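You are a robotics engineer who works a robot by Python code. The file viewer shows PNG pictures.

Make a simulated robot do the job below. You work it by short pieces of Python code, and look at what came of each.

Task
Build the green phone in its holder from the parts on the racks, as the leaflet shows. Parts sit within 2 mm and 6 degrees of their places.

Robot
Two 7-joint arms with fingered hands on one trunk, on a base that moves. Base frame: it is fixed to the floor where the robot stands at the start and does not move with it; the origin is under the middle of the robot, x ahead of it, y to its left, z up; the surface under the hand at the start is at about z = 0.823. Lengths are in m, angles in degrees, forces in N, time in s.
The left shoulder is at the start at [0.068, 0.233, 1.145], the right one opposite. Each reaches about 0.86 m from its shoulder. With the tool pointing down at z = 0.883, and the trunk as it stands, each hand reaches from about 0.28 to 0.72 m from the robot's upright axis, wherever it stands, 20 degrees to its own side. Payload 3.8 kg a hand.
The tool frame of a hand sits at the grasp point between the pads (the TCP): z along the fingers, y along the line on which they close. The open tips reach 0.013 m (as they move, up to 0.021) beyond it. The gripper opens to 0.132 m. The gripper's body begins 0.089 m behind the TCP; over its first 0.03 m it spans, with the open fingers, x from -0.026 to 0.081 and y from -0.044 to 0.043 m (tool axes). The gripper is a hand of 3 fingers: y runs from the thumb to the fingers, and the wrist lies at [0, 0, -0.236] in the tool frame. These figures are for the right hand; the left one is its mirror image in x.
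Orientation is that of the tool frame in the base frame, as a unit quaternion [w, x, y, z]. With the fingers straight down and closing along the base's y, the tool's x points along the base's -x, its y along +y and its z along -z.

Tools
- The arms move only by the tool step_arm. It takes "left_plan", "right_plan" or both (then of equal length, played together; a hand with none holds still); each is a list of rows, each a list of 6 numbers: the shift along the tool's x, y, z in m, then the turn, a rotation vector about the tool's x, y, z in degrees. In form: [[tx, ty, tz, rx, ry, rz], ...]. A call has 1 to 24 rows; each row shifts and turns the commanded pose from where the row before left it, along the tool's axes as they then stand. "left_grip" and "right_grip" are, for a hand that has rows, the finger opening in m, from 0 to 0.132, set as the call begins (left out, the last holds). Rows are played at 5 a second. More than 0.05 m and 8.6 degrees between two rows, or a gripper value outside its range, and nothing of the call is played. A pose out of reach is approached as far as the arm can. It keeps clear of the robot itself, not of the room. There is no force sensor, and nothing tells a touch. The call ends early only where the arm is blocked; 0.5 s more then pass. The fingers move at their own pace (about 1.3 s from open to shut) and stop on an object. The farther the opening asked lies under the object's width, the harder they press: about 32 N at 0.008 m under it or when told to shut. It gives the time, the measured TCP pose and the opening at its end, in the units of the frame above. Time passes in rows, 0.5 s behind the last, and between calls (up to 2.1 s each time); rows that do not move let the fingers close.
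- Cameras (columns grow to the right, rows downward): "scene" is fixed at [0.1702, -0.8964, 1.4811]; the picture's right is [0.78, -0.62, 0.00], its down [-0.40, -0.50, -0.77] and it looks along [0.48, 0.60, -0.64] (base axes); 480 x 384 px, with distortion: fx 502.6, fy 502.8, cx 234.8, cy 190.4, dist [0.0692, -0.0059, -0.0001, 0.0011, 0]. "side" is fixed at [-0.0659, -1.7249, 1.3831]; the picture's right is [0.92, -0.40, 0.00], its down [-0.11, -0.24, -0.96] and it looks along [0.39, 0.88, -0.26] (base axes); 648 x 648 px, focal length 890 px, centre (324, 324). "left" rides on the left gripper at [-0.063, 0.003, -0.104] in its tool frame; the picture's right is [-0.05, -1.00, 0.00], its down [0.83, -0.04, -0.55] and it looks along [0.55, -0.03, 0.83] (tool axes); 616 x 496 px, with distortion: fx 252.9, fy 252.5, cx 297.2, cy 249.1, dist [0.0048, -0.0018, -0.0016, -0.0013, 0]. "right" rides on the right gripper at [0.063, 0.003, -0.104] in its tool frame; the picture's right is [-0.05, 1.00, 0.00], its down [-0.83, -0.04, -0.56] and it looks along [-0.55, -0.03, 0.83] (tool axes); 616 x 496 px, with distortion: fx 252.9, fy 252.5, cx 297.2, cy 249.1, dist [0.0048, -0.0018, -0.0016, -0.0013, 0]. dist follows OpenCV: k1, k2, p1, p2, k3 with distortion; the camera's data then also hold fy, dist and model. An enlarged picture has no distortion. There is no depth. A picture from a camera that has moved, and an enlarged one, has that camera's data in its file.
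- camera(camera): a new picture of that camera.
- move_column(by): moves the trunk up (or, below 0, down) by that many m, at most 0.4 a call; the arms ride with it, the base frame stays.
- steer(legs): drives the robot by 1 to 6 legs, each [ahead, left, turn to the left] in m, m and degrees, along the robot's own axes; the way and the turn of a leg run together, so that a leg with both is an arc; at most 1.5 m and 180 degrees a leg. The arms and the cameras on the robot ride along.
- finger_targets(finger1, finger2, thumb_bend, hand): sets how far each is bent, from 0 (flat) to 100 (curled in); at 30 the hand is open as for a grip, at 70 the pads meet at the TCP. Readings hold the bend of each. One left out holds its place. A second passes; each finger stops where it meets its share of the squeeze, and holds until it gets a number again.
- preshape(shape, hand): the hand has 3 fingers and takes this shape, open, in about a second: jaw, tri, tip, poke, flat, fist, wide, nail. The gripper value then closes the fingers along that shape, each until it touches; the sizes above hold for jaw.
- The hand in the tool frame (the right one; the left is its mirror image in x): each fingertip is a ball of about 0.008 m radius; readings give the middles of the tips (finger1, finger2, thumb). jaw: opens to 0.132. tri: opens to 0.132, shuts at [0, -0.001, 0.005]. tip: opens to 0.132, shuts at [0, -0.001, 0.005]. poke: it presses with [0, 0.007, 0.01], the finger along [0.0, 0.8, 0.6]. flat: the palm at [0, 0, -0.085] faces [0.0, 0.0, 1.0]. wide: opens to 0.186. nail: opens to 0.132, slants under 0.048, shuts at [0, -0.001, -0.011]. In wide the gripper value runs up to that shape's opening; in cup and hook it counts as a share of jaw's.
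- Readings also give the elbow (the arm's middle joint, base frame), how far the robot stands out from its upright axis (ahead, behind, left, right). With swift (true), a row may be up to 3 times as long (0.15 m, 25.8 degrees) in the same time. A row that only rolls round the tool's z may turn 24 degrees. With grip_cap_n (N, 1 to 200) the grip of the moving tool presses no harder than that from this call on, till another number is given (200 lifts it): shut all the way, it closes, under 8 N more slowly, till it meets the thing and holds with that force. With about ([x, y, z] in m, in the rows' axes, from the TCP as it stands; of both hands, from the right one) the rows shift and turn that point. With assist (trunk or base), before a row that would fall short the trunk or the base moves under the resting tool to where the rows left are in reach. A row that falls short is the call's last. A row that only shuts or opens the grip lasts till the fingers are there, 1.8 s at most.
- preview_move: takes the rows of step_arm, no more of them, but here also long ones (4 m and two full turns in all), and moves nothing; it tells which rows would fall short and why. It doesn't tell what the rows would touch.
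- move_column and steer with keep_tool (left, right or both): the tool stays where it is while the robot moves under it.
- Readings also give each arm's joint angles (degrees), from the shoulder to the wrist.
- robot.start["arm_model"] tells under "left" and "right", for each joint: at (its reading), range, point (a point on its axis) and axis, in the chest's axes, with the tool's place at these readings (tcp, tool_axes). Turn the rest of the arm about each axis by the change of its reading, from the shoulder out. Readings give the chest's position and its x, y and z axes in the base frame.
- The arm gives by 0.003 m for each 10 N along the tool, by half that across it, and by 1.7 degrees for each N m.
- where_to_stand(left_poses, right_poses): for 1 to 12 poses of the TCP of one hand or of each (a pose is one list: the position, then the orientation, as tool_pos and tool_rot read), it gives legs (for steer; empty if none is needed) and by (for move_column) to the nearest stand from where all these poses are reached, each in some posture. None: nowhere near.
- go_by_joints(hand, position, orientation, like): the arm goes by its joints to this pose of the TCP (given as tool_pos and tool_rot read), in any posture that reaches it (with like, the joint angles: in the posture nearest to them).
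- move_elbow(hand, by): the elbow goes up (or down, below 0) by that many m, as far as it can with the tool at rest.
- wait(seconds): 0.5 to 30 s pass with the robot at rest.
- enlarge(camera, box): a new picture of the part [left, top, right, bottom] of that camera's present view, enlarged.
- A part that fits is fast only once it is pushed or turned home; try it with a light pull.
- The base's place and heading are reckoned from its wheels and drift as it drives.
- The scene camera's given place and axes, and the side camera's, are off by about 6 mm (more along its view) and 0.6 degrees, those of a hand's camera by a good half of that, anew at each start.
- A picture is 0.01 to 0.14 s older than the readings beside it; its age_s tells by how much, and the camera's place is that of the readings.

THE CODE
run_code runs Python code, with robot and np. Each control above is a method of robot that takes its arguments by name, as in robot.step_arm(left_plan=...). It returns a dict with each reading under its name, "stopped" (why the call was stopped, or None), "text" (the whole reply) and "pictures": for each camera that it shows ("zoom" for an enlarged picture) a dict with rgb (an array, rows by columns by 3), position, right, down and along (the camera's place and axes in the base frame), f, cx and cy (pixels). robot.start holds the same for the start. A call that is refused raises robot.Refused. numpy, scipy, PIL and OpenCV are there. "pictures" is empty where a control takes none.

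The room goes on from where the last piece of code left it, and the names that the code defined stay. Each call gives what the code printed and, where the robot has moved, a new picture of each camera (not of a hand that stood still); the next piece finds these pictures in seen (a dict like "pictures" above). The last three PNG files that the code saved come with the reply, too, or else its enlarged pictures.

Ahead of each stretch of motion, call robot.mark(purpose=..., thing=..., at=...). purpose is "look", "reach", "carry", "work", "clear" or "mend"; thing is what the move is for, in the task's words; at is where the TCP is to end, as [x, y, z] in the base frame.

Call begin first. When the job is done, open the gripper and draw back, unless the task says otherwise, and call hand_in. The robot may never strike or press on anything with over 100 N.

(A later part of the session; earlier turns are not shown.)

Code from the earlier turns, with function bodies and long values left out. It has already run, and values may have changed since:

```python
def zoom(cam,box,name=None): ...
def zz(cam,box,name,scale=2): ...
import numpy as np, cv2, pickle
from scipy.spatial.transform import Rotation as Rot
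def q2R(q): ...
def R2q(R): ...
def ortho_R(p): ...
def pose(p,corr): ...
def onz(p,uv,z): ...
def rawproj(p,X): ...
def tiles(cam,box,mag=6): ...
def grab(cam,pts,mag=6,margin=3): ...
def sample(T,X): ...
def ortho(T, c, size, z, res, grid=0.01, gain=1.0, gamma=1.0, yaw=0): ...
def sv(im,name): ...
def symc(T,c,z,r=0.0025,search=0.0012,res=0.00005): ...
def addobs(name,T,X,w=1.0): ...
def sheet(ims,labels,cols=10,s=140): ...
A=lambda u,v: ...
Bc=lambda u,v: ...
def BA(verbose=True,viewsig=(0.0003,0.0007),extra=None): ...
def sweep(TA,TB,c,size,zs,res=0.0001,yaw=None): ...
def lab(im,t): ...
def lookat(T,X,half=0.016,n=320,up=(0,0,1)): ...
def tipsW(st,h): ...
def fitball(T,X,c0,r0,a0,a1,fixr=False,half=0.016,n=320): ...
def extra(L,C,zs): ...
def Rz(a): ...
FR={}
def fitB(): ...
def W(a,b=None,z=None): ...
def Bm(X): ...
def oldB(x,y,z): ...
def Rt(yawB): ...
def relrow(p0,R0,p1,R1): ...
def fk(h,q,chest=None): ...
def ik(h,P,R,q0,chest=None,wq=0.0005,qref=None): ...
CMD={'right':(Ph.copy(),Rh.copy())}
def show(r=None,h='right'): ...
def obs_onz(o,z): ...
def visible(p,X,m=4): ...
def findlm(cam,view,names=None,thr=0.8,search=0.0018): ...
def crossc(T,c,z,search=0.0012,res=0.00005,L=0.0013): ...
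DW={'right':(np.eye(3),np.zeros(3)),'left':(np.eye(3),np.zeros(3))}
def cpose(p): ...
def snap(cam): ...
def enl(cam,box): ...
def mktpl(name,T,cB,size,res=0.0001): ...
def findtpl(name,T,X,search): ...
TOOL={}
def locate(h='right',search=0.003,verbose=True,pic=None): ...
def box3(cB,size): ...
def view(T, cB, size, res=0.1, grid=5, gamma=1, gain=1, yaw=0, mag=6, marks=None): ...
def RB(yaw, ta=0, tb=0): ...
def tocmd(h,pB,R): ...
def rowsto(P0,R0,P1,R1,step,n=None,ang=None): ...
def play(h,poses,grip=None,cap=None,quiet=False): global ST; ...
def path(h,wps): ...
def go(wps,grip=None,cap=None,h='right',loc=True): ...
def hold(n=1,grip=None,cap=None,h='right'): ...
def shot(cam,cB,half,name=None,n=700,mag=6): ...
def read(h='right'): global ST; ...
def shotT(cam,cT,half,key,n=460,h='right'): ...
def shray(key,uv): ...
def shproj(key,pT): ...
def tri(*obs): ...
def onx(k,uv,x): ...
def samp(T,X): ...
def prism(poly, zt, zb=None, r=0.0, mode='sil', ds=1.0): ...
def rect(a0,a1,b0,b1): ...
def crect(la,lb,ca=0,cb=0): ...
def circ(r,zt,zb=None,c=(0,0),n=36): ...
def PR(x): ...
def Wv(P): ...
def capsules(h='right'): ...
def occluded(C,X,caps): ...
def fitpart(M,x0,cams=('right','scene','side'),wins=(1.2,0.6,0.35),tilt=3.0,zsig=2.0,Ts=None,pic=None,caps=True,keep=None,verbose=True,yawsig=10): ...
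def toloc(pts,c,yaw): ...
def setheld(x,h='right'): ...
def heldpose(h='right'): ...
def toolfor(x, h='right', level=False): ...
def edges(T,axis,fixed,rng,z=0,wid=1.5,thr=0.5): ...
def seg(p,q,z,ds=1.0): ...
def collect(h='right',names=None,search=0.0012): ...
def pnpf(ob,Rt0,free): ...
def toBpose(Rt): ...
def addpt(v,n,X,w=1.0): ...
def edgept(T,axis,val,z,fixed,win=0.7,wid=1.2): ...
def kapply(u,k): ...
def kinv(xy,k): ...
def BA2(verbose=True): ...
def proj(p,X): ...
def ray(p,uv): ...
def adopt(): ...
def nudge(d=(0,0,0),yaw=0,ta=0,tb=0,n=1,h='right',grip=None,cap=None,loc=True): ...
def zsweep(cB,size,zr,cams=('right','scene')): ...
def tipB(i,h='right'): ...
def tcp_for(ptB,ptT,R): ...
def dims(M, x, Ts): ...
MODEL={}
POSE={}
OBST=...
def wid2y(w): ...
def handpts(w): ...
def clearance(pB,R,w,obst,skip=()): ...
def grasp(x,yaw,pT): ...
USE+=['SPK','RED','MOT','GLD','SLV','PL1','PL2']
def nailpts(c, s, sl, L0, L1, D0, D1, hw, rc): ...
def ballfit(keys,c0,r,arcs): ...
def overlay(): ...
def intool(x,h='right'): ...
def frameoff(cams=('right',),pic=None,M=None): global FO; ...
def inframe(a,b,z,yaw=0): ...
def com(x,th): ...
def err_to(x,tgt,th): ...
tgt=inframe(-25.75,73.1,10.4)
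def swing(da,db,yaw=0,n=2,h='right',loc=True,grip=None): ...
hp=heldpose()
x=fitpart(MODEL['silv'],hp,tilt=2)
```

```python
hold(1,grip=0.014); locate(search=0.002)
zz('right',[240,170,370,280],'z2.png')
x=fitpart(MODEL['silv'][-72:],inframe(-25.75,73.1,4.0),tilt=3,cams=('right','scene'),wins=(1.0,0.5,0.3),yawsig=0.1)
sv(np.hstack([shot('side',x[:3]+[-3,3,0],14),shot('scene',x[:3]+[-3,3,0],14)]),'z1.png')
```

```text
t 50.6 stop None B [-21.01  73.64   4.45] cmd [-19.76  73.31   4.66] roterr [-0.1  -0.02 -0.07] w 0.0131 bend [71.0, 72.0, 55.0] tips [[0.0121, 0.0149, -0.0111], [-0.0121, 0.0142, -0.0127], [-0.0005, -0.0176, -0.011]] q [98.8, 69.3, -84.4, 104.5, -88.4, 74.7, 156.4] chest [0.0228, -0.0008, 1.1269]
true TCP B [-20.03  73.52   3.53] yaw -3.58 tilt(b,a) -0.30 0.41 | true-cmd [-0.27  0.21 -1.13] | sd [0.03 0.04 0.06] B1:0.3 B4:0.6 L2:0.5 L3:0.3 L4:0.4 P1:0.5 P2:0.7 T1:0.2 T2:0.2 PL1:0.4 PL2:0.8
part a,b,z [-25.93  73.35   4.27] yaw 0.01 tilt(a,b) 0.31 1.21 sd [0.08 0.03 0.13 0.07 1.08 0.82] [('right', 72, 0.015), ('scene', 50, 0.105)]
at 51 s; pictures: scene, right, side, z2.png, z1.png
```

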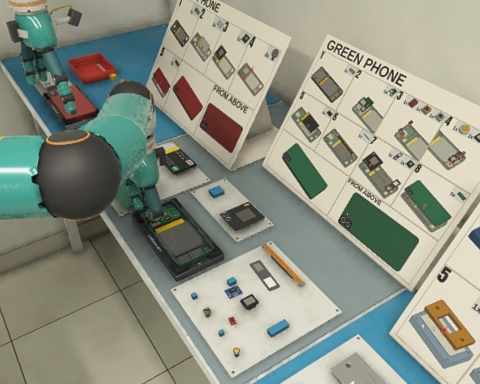

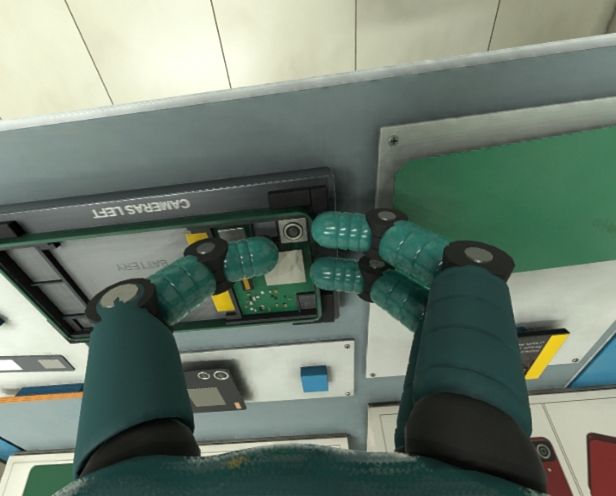

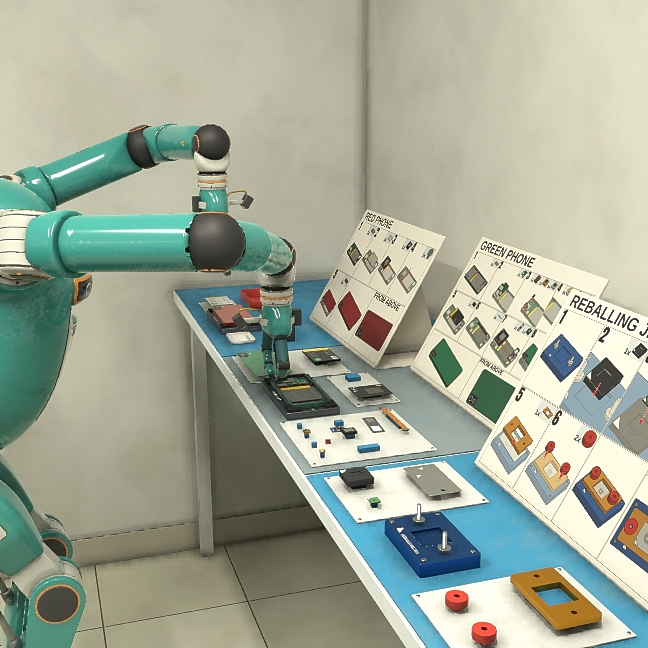

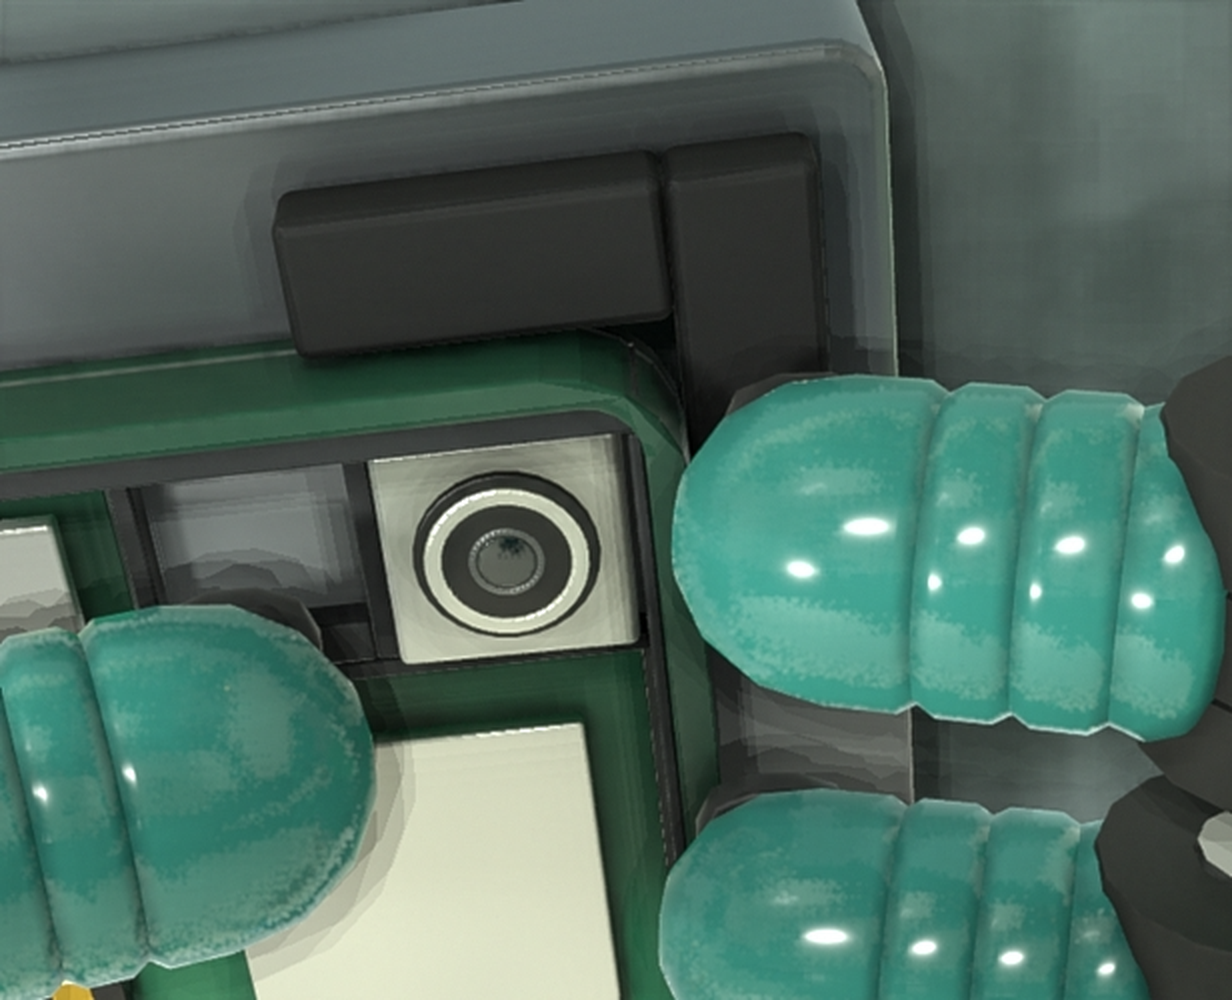

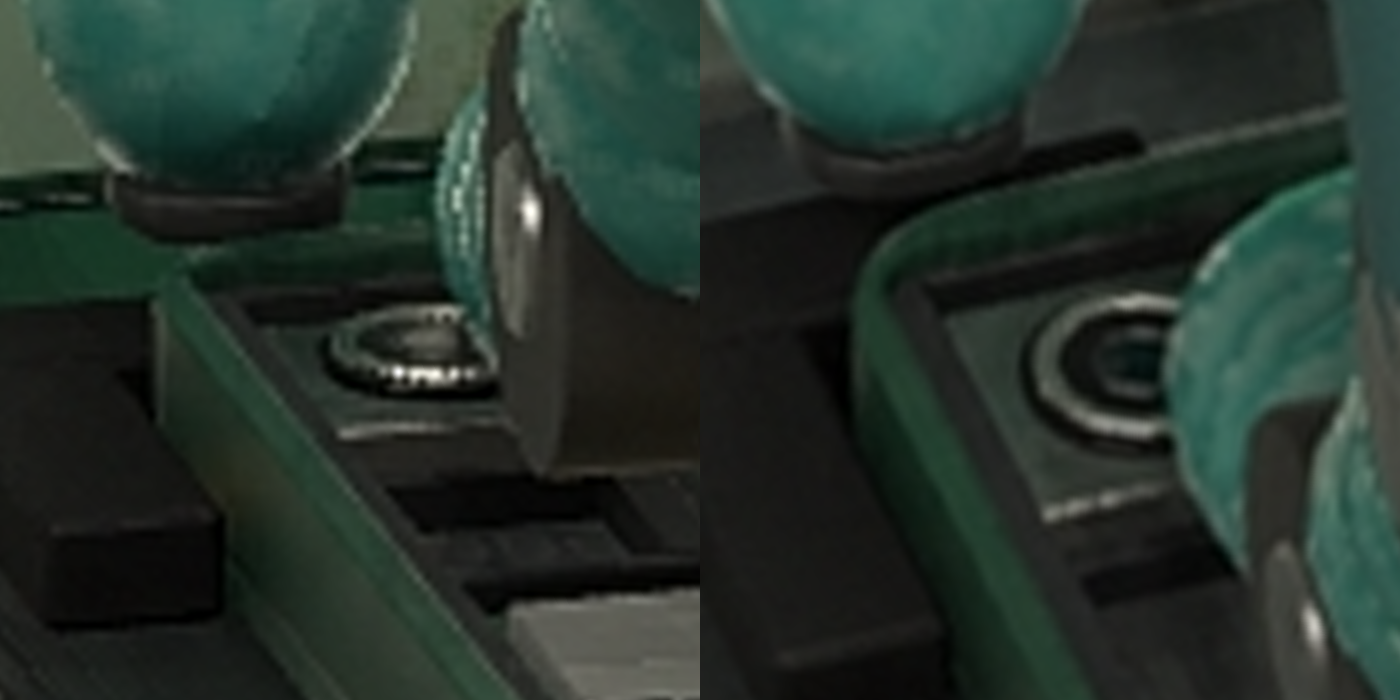

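```python
DW['right']=(np.eye(3),Rz(FR['yaw'])@np.array([0.0004,0,-0.0004]))
x=POSE['gold']; gyaw=x[3]-5; pB,Rg=grasp(x,gyaw,(6.2,-0.3,-4.9)); print(pB,clearance(pB,Rg,14,OBST,skip=('gold',)))
robot.mark(purpose='reach',thing='gold camera',at=[float(v) for v in W(pB)])
USE.append('RED')
go([((-20,73,14),-4,10),((-21,60,24),-4,17),(pB+[1,22,27],Rg,45),(pB+[0,3,16],Rg,22),(pB+[0,0,6],Rg,10),(pB+[0,0,2.5],Rg,2)])
print(intool(x))
sv(np.hstack([shot('side',x[:3],20),shot('scene',x[:3],20)]),'z2.png')
```

```text
[ -33.9445335  -180.86676147   -5.34604045] {}
t 53.4 stop None B [ -35.25 -182.18   -2.65] cmd [ -34.34 -180.87   -2.45] roterr [0.13 0.1  0.2 ] w 0.0138 bend [71.0, 71.0, 55.0] tips [[0.0121, 0.0149, -0.0111], [-0.0116, 0.0162, -0.0109], [-0.0005, -0.0176, -0.011]] q [86.4, 96.1, -84.6, 96.0, -80.4, 67.8, 119.4] chest [0.0244, 0.0005, 1.1258]
true TCP B [ -33.63 -181.1    -3.42] yaw -5.12 tilt(b,a) 0.25 -0.12 | true-cmd [ 0.71 -0.24 -0.98] | sd [0.04 0.04 0.06] S1:0.8 S2:1.0 S4:0.2 SPK:0.9 GLD:0.9 PL1:0.3 PL2:0.5
[ 6.55 -0.11 -2.95]
at 53 s; pictures: scene, right, side, z2.png
```

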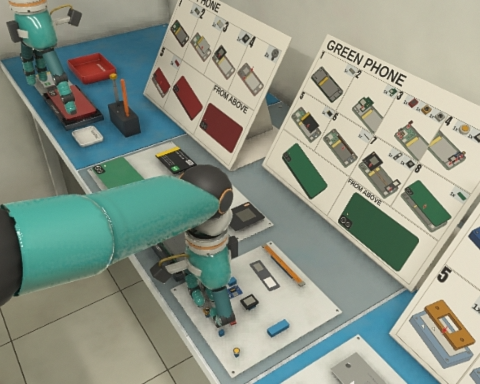

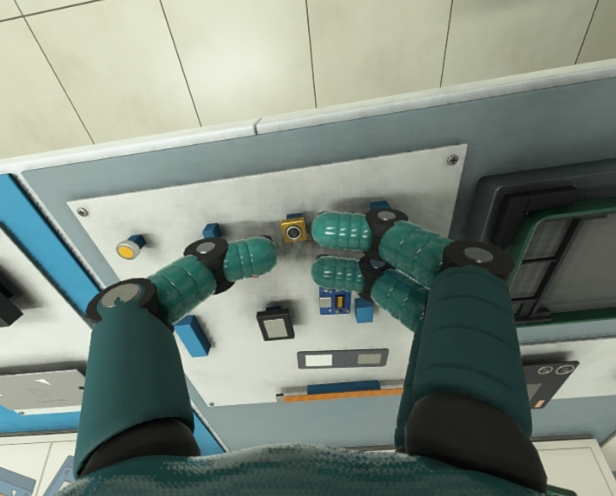

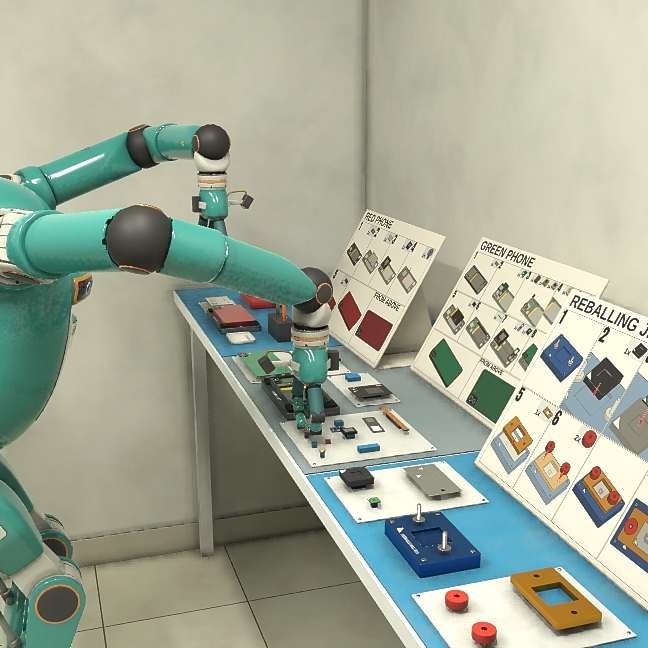

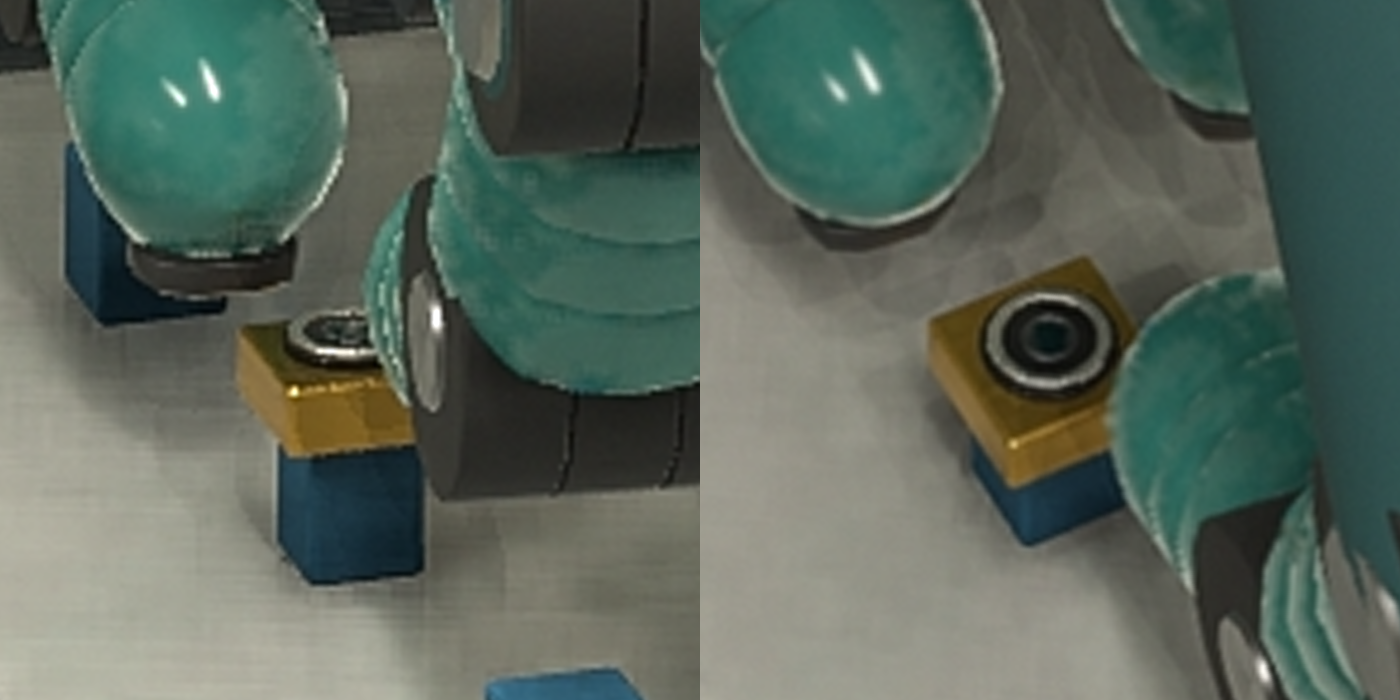

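```python
nudge((-0.3,0.2,-2.3),n=2); v=intool(x); print(v)
if -5.7<v[2]<-4.3 and abs(v[0]-6.2)<1.0:
    hold(1,grip=0.0,cap=4); USE.remove('GLD'); locate(search=0.002)
    x=fitpart(MODEL['gold'],x,tilt=5,pic='z1.png'); print(intool(x))
zz('right',[240,170,370,280],'z3.png')
```

```text
t 54.1 stop None B [ -35.81 -179.73   -5.95] cmd [ -34.64 -180.67   -4.75] roterr [0.14 0.22 0.2 ] w 0.0138 bend [71.0, 71.0, 55.0] tips [[0.0121, 0.0149, -0.0111], [-0.0116, 0.0162, -0.0109], [-0.0005, -0.0176, -0.011]] q [86.1, 96.1, -84.7, 96.1, -80.5, 67.4, 119.5] chest [0.0244, 0.0005, 1.1257]
true TCP B [ -34.86 -181.56   -6.08] yaw -5.13 tilt(b,a) 0.28 -0.14 | true-cmd [-0.21 -0.89 -1.34] | sd [0.05 0.04 0.06] S1:0.8 S2:1.1 S4:0.5 SPK:1.0 GLD:1.2 PL1:0.1 PL2:0.8
[ 5.38  0.45 -5.61]
t 55.2 stop None B [ -35.53 -179.5    -5.85] cmd [ -34.64 -180.67   -4.75] roterr [0.13 0.1  0.2 ] w 0.0026 bend [73.0, 75.0, 88.0] tips [[0.0127, 0.0112, -0.0107], [-0.012, 0.0063, -0.0122], [-0.0006, -0.0105, -0.0117]] q [86.1, 96.1, -84.7, 96.1, -80.5, 67.4, 119.5] chest [0.0245, 0.0004, 1.1257]
true TCP B [ -34.46 -181.42   -6.1 ] yaw -5.11 tilt(b,a) 0.27 -0.11 | true-cmd [ 0.18 -0.75 -1.35] | sd [0.05 0.06 0.06] S1:0.4 S2:0.4 S4:0.4 SPK:1.3 PL1:0.4 PL2:0.8
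part a,b,z [ -39.87 -180.45   -0.26] yaw 2.53 tilt(a,b) -2.67 1.69 sd [0.05 0.03 0.08 0.78 0.97 0.58] [('right', 109, 0.022), ('scene', 89, 0.087), ('side', 62, 0.133)]
[ 5.5   0.47 -5.81]
at 55 s; pictures: scene, right, side, z1.png, z3.png
```

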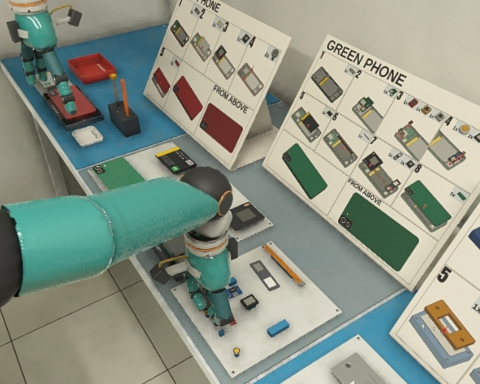

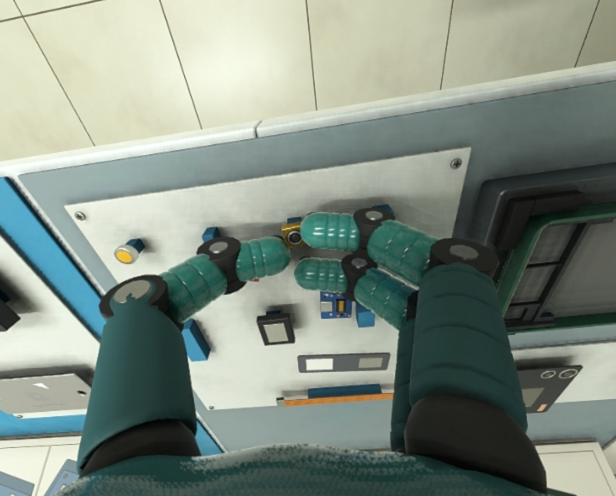

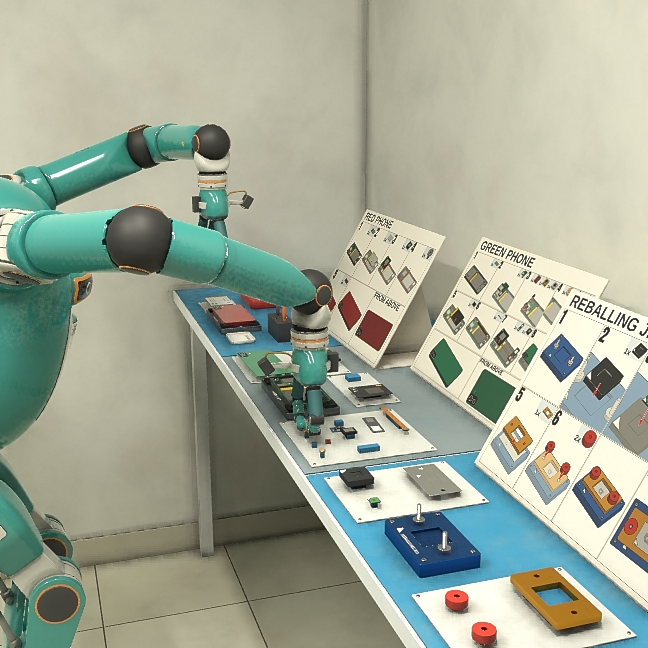

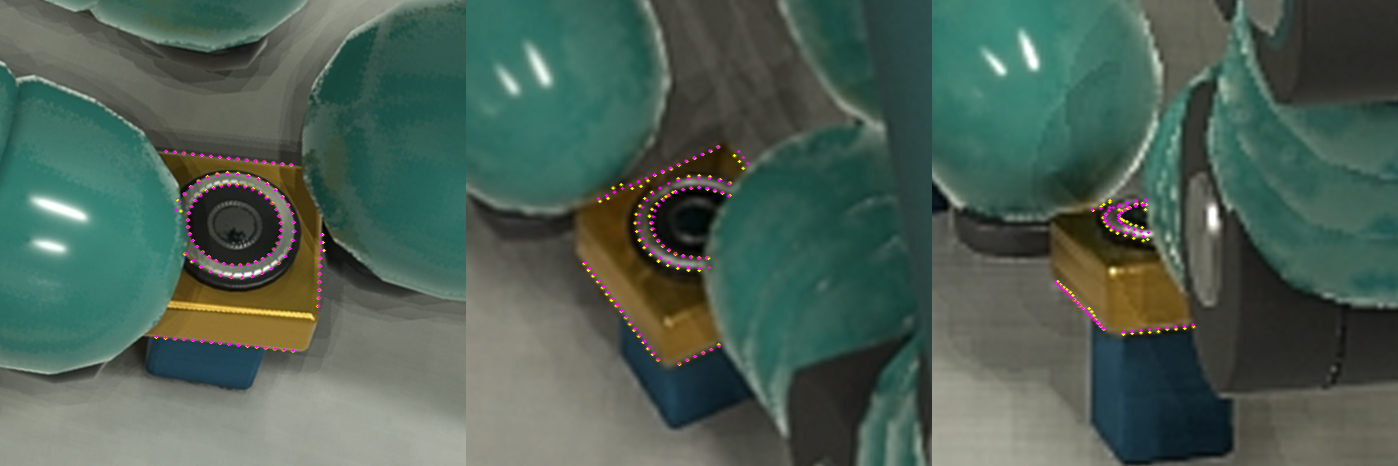

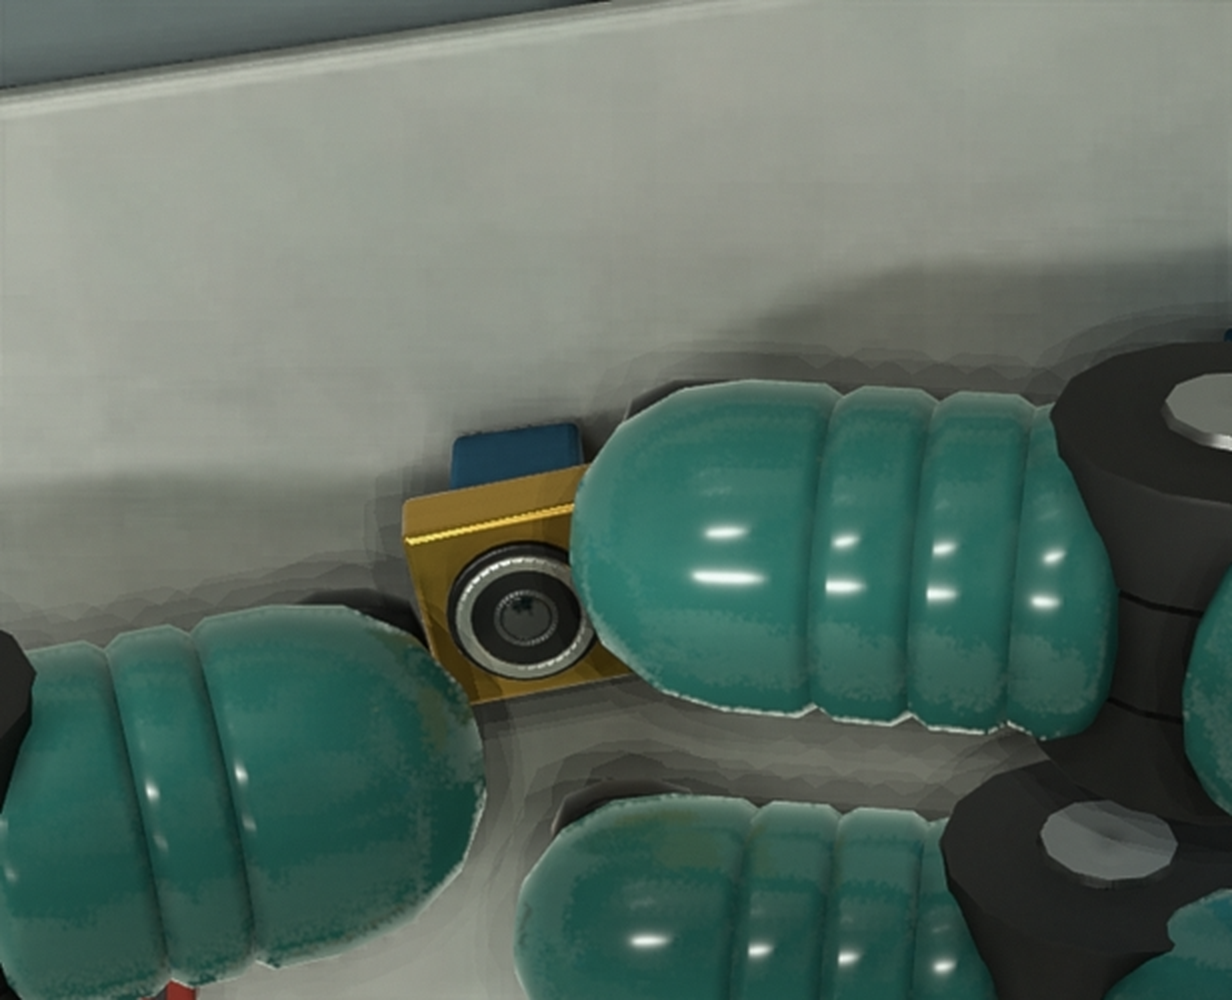

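```python
setheld(x)
robot.mark(purpose='carry',thing='gold camera',at=[float(v) for v in W(-21,59,4)])
P,R=CMD['right']
play('right',[(P+[0,0,d],R) for d in(0.003,0.009,0.017,0.025)]); locate()
x=fitpart(MODEL['gold'],heldpose(),tilt=8,pic='z1.png'); print(intool(x))
```

```text
in hand [ 5.5   0.47 -5.81]
t 56.5 stop None B [ -35.47 -180.09   20.95] cmd [ -34.64 -180.67   20.25] roterr [0.13 0.1  0.2 ] w 0.0008 bend [73.0, 76.0, 87.0] tips [[0.0111, 0.01, -0.0099], [-0.0114, 0.0061, -0.0105], [0.0, -0.0112, -0.0109]] q [87.9, 97.8, -83.0, 97.1, -79.6, 70.9, 119.4] chest [0.0244, 0.0005, 1.1258]
true TCP B [ -35.62 -180.89   19.73] yaw -5.09 tilt(b,a) 0.23 -0.13 | true-cmd [-0.98 -0.22 -0.52] | sd [0.05 0.06 0.07] S1:0.9 S2:0.3 S4:0.3 P1:0.4 P2:0.4 SPK:1.7 PL1:0.3 PL2:0.9
part a,b,z [ -40.97 -179.72   24.76] yaw 3.03 tilt(a,b) -3.60 1.01 sd [0.07 0.03 0.11 1.02 1.3  0.97] [('right', 87, 0.053), ('scene', 79, 0.077), ('side', 35, 0.209)]
[ 5.44  0.68 -5.01]
at 56 s; pictures: scene, right, side, z1.png
```

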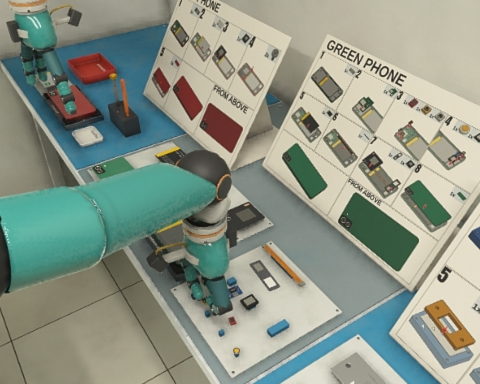

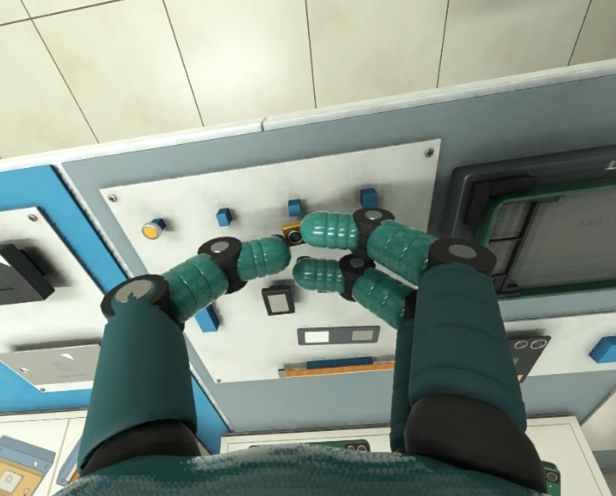

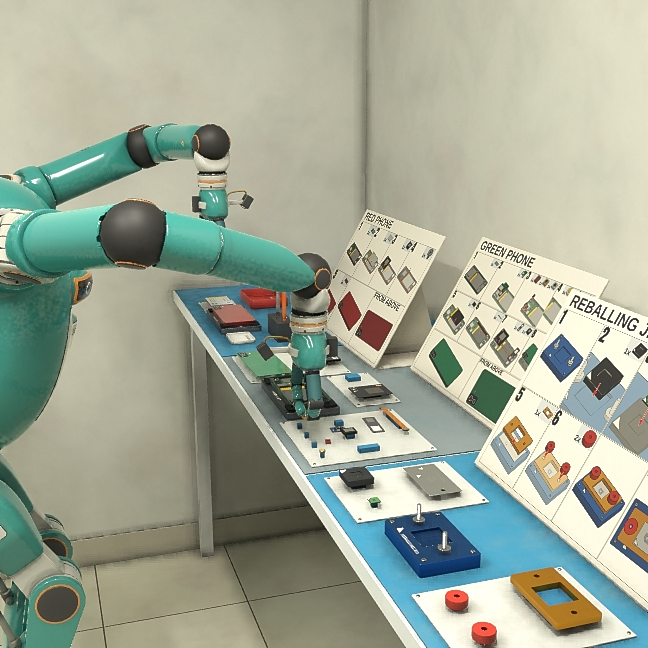

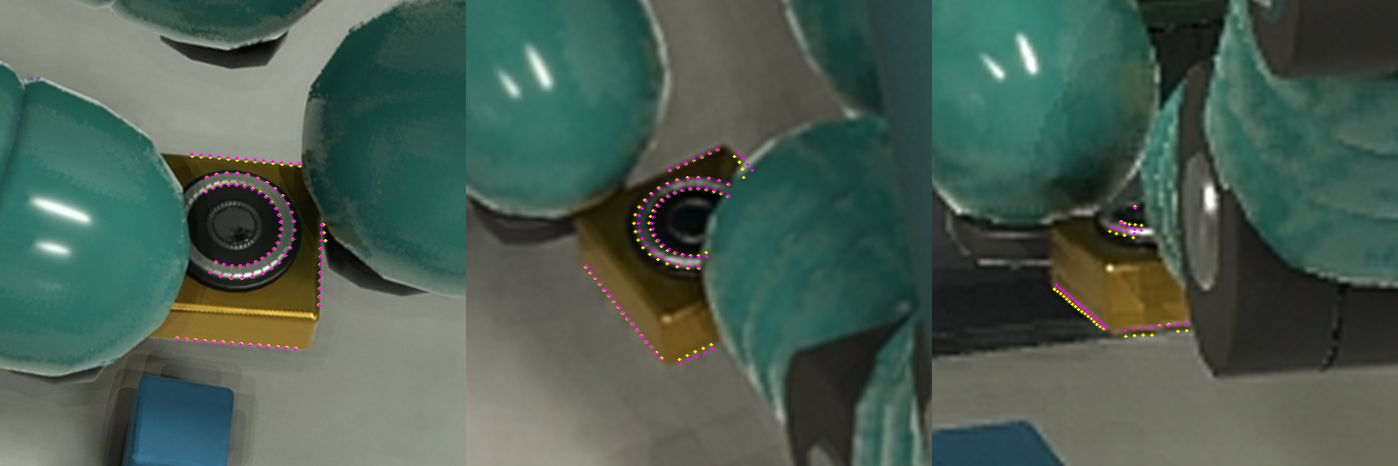

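```python
setheld(x)
DW['right']=(np.eye(3),Rz(FR['yaw'])@np.array([0.0003,0,-0.0004]))
pt,Rr=toolfor(inframe(-26.95,59.25,12.5)); print(pt)
go([((-33,-150,24),Rr,31),(pt+[0,-28,17],Rr,42),(pt+[0,-5,9],Rr,25),(pt+[0,0,2],Rr,9),(pt,Rr,1)])
x=fitpart(MODEL['gold'],heldpose(),tilt=4,pic='z1.png'); setheld(x)
frameoff()
tgt=inframe(-26.95,59.25,9.2); print(err_to(x,tgt,4))
```

```text
in hand [ 5.44  0.68 -5.01]
[-21.53354037  58.13559333   7.49145173]
t 58.7 stop None B [-22.96  57.56   7.25] cmd [-21.83  58.14   7.89] roterr [0.03 0.23 0.11] w 0.0007 bend [73.0, 76.0, 87.0] tips [[0.0111, 0.01, -0.0099], [-0.0114, 0.0061, -0.0105], [0.0, -0.0112, -0.0109]] q [97.1, 71.0, -83.1, 104.6, -88.3, 75.7, 159.1] chest [0.0235, 0.0002, 1.1285]
true TCP B [-22.01  57.62   6.14] yaw -8.18 tilt(b,a) 0.17 -0.00 | true-cmd [-0.18 -0.52 -1.75] | sd [0.04 0.04 0.07] B1:1.1 L2:0.5 T1:0.4 T2:0.3 PL1:0.7 PL2:0.7
part a,b,z [-27.34  59.07  11.24] yaw 0.93 tilt(a,b) -1.43 0.29 sd [0.07 0.04 0.12 1.09 1.75 0.7 ] [('right', 87, 0.027), ('scene', 57, 0.095), ('side', 26, 0.16)]
in hand [ 5.5   0.68 -5.09]
part a,b,z [-0.13  0.28 -0.  ] yaw -0.04 tilt(a,b) 0.00 -0.00 sd [0.03 0.03 0.01 0.03 0.   0.  ] [('right', 261, 0.056)]
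(array([ 0.31,  0.52, -2.04]), -0.96)
at 59 s; pictures: scene, right, side, z1.png
```

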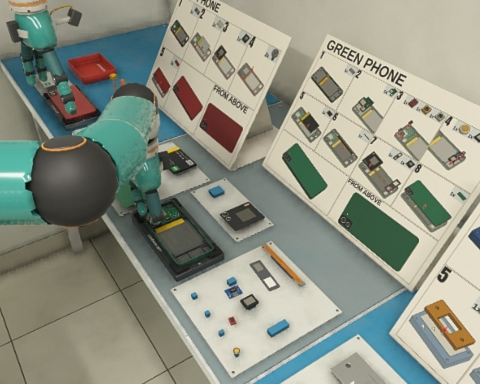

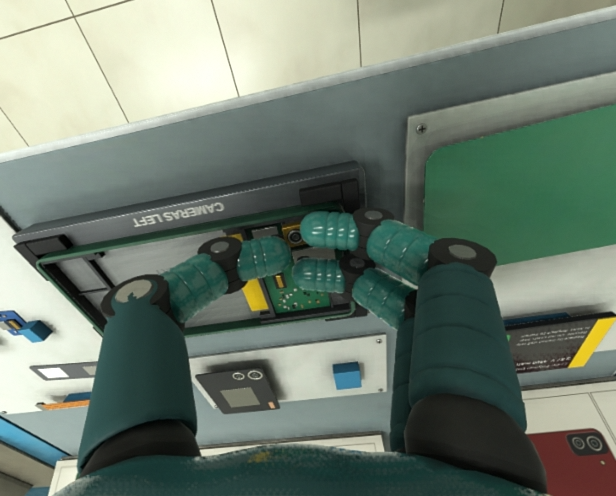

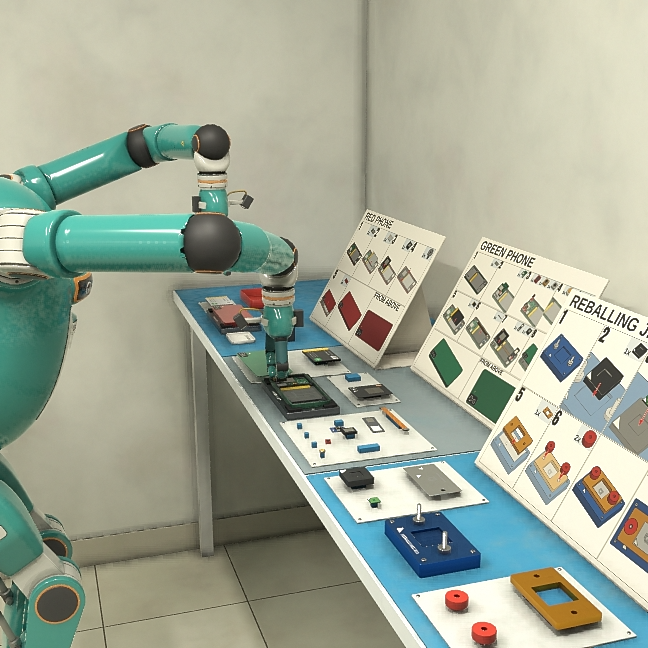

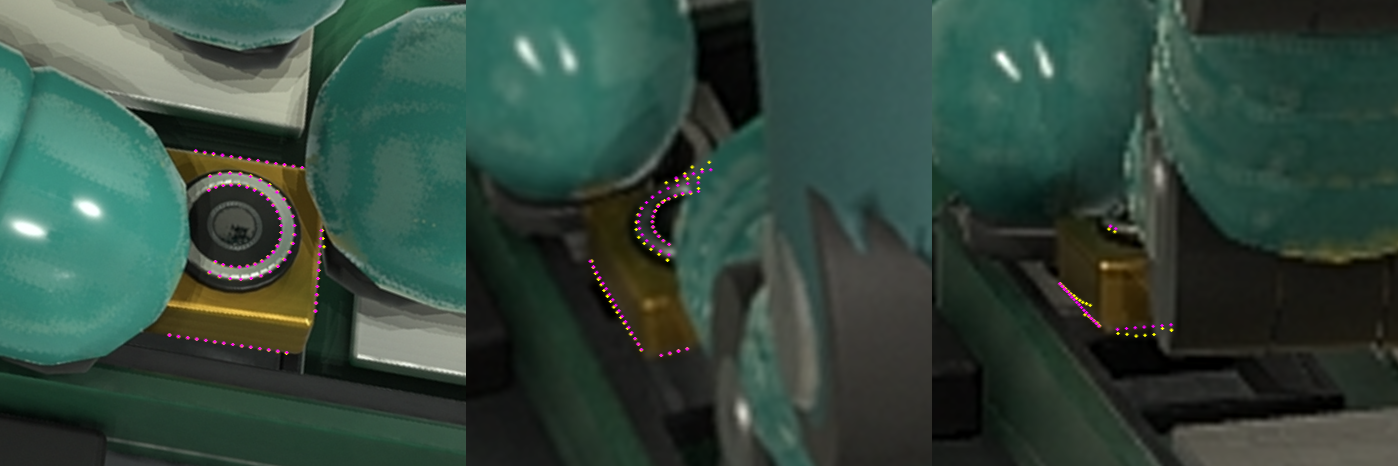

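```python
def dwB(h='right'): return DW[h][1]@Rz(FR['yaw'])*1000
def align(tgt,th,tol=(0.25,0.25),ztol=(-0.7,0.7),ytol=1.0,tries=5,mean=(0.3,0,-0.6),h='right'):
    hist=[np.array(mean),dwB(h)]
    for k in range(tries+1):
        hp=heldpose(h); e,ey=err_to(hp,tgt,th); print('  part',np.round(hp,2),'err',e,ey)
        if abs(e[0])<=tol[0] and abs(e[1])<=tol[1] and ztol[0]<=-e[2]<=ztol[1] and abs(ey)<=ytol: return True
        if k==tries: return False
        exp=np.mean(hist[-4:],0); d=e-(exp-dwB(h))
        yaw=ey if abs(ey)>ytol*0.6 else 0
        if yaw:
            off=hp[:3]-Bm(TOOL[h][0]); d=d-(Rz(yaw)@off-off)
        P,R=CMD[h]; Rb=Rz(FR['yaw']); P1=P+Rb@(d/1000.); R1=Rz(yaw)@R
        play(h,rowsto(P,R,P1,R1,1,n=max(2,int(np.ceil(np.linalg.norm(d)/0.9)))),quiet=True); locate(h,search=0.002,verbose=False); print('  step',np.round(d,2),'true-cmd',np.round(dwB(h),2))
        hist.append(dwB(h))
ok=align(tgt,4,tries=4); print(ok)
x=fitpart(MODEL['gold'],heldpose(),tilt=2,pic='z1.png'); frameoff(); print(err_to(x,inframe(-26.95,59.25,9.2),4))
```

```text
part [-27.34  59.07  11.24   0.93  -1.43   0.29] err [ 0.31  0.52 -2.04] -0.96
  step [ 0.05  0.17 -2.62] true-cmd [ 0.12  0.22 -1.31]
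  part [-2.697e+01  6.007e+01  9.070e+00 -4.000e-02 -1.430e+00  3.700e-01] err [-0.06 -0.48  0.13] -0.0
  step [-0.02 -0.16  0.04] true-cmd [ 0.11  0.39 -1.38]
  part [-2.700e+01  6.008e+01  9.040e+00 -1.000e-02 -1.420e+00  3.600e-01] err [-0.03 -0.48  0.16] -0.03
  step [-0.01 -0.12  0.04] true-cmd [ 0.12  0.51 -1.38]
  part [-2.699e+01  6.008e+01  9.080e+00 -1.000e-02 -1.420e+00  3.500e-01] err [-0.03 -0.49  0.12] -0.03
  step [ 0.05 -0.13  0.2 ] true-cmd [-0.33 -0.28 -0.63]
  part [-2.741e+01  5.916e+01  1.003e+01 -1.000e-02 -1.410e+00  3.400e-01] err [ 0.38  0.44 -0.83] -0.02
False
part a,b,z [-27.36  58.65   9.96] yaw -0.98 tilt(a,b) 0.35 0.40 sd [0.07 0.04 0.13 1.02 1.59 0.58] [('right', 92, 0.021), ('scene', 50, 0.119), ('side', 24, 0.152)]
part a,b,z [-0.15  0.31 -0.  ] yaw -0.00 tilt(a,b) 0.00 -0.00 sd [0.03 0.03 0.01 0.03 0.   0.  ] [('right', 259, 0.063)]
(array([ 0.28,  0.9 , -0.76]), 0.98)
at 61 s; pictures: scene, side, z1.png
```

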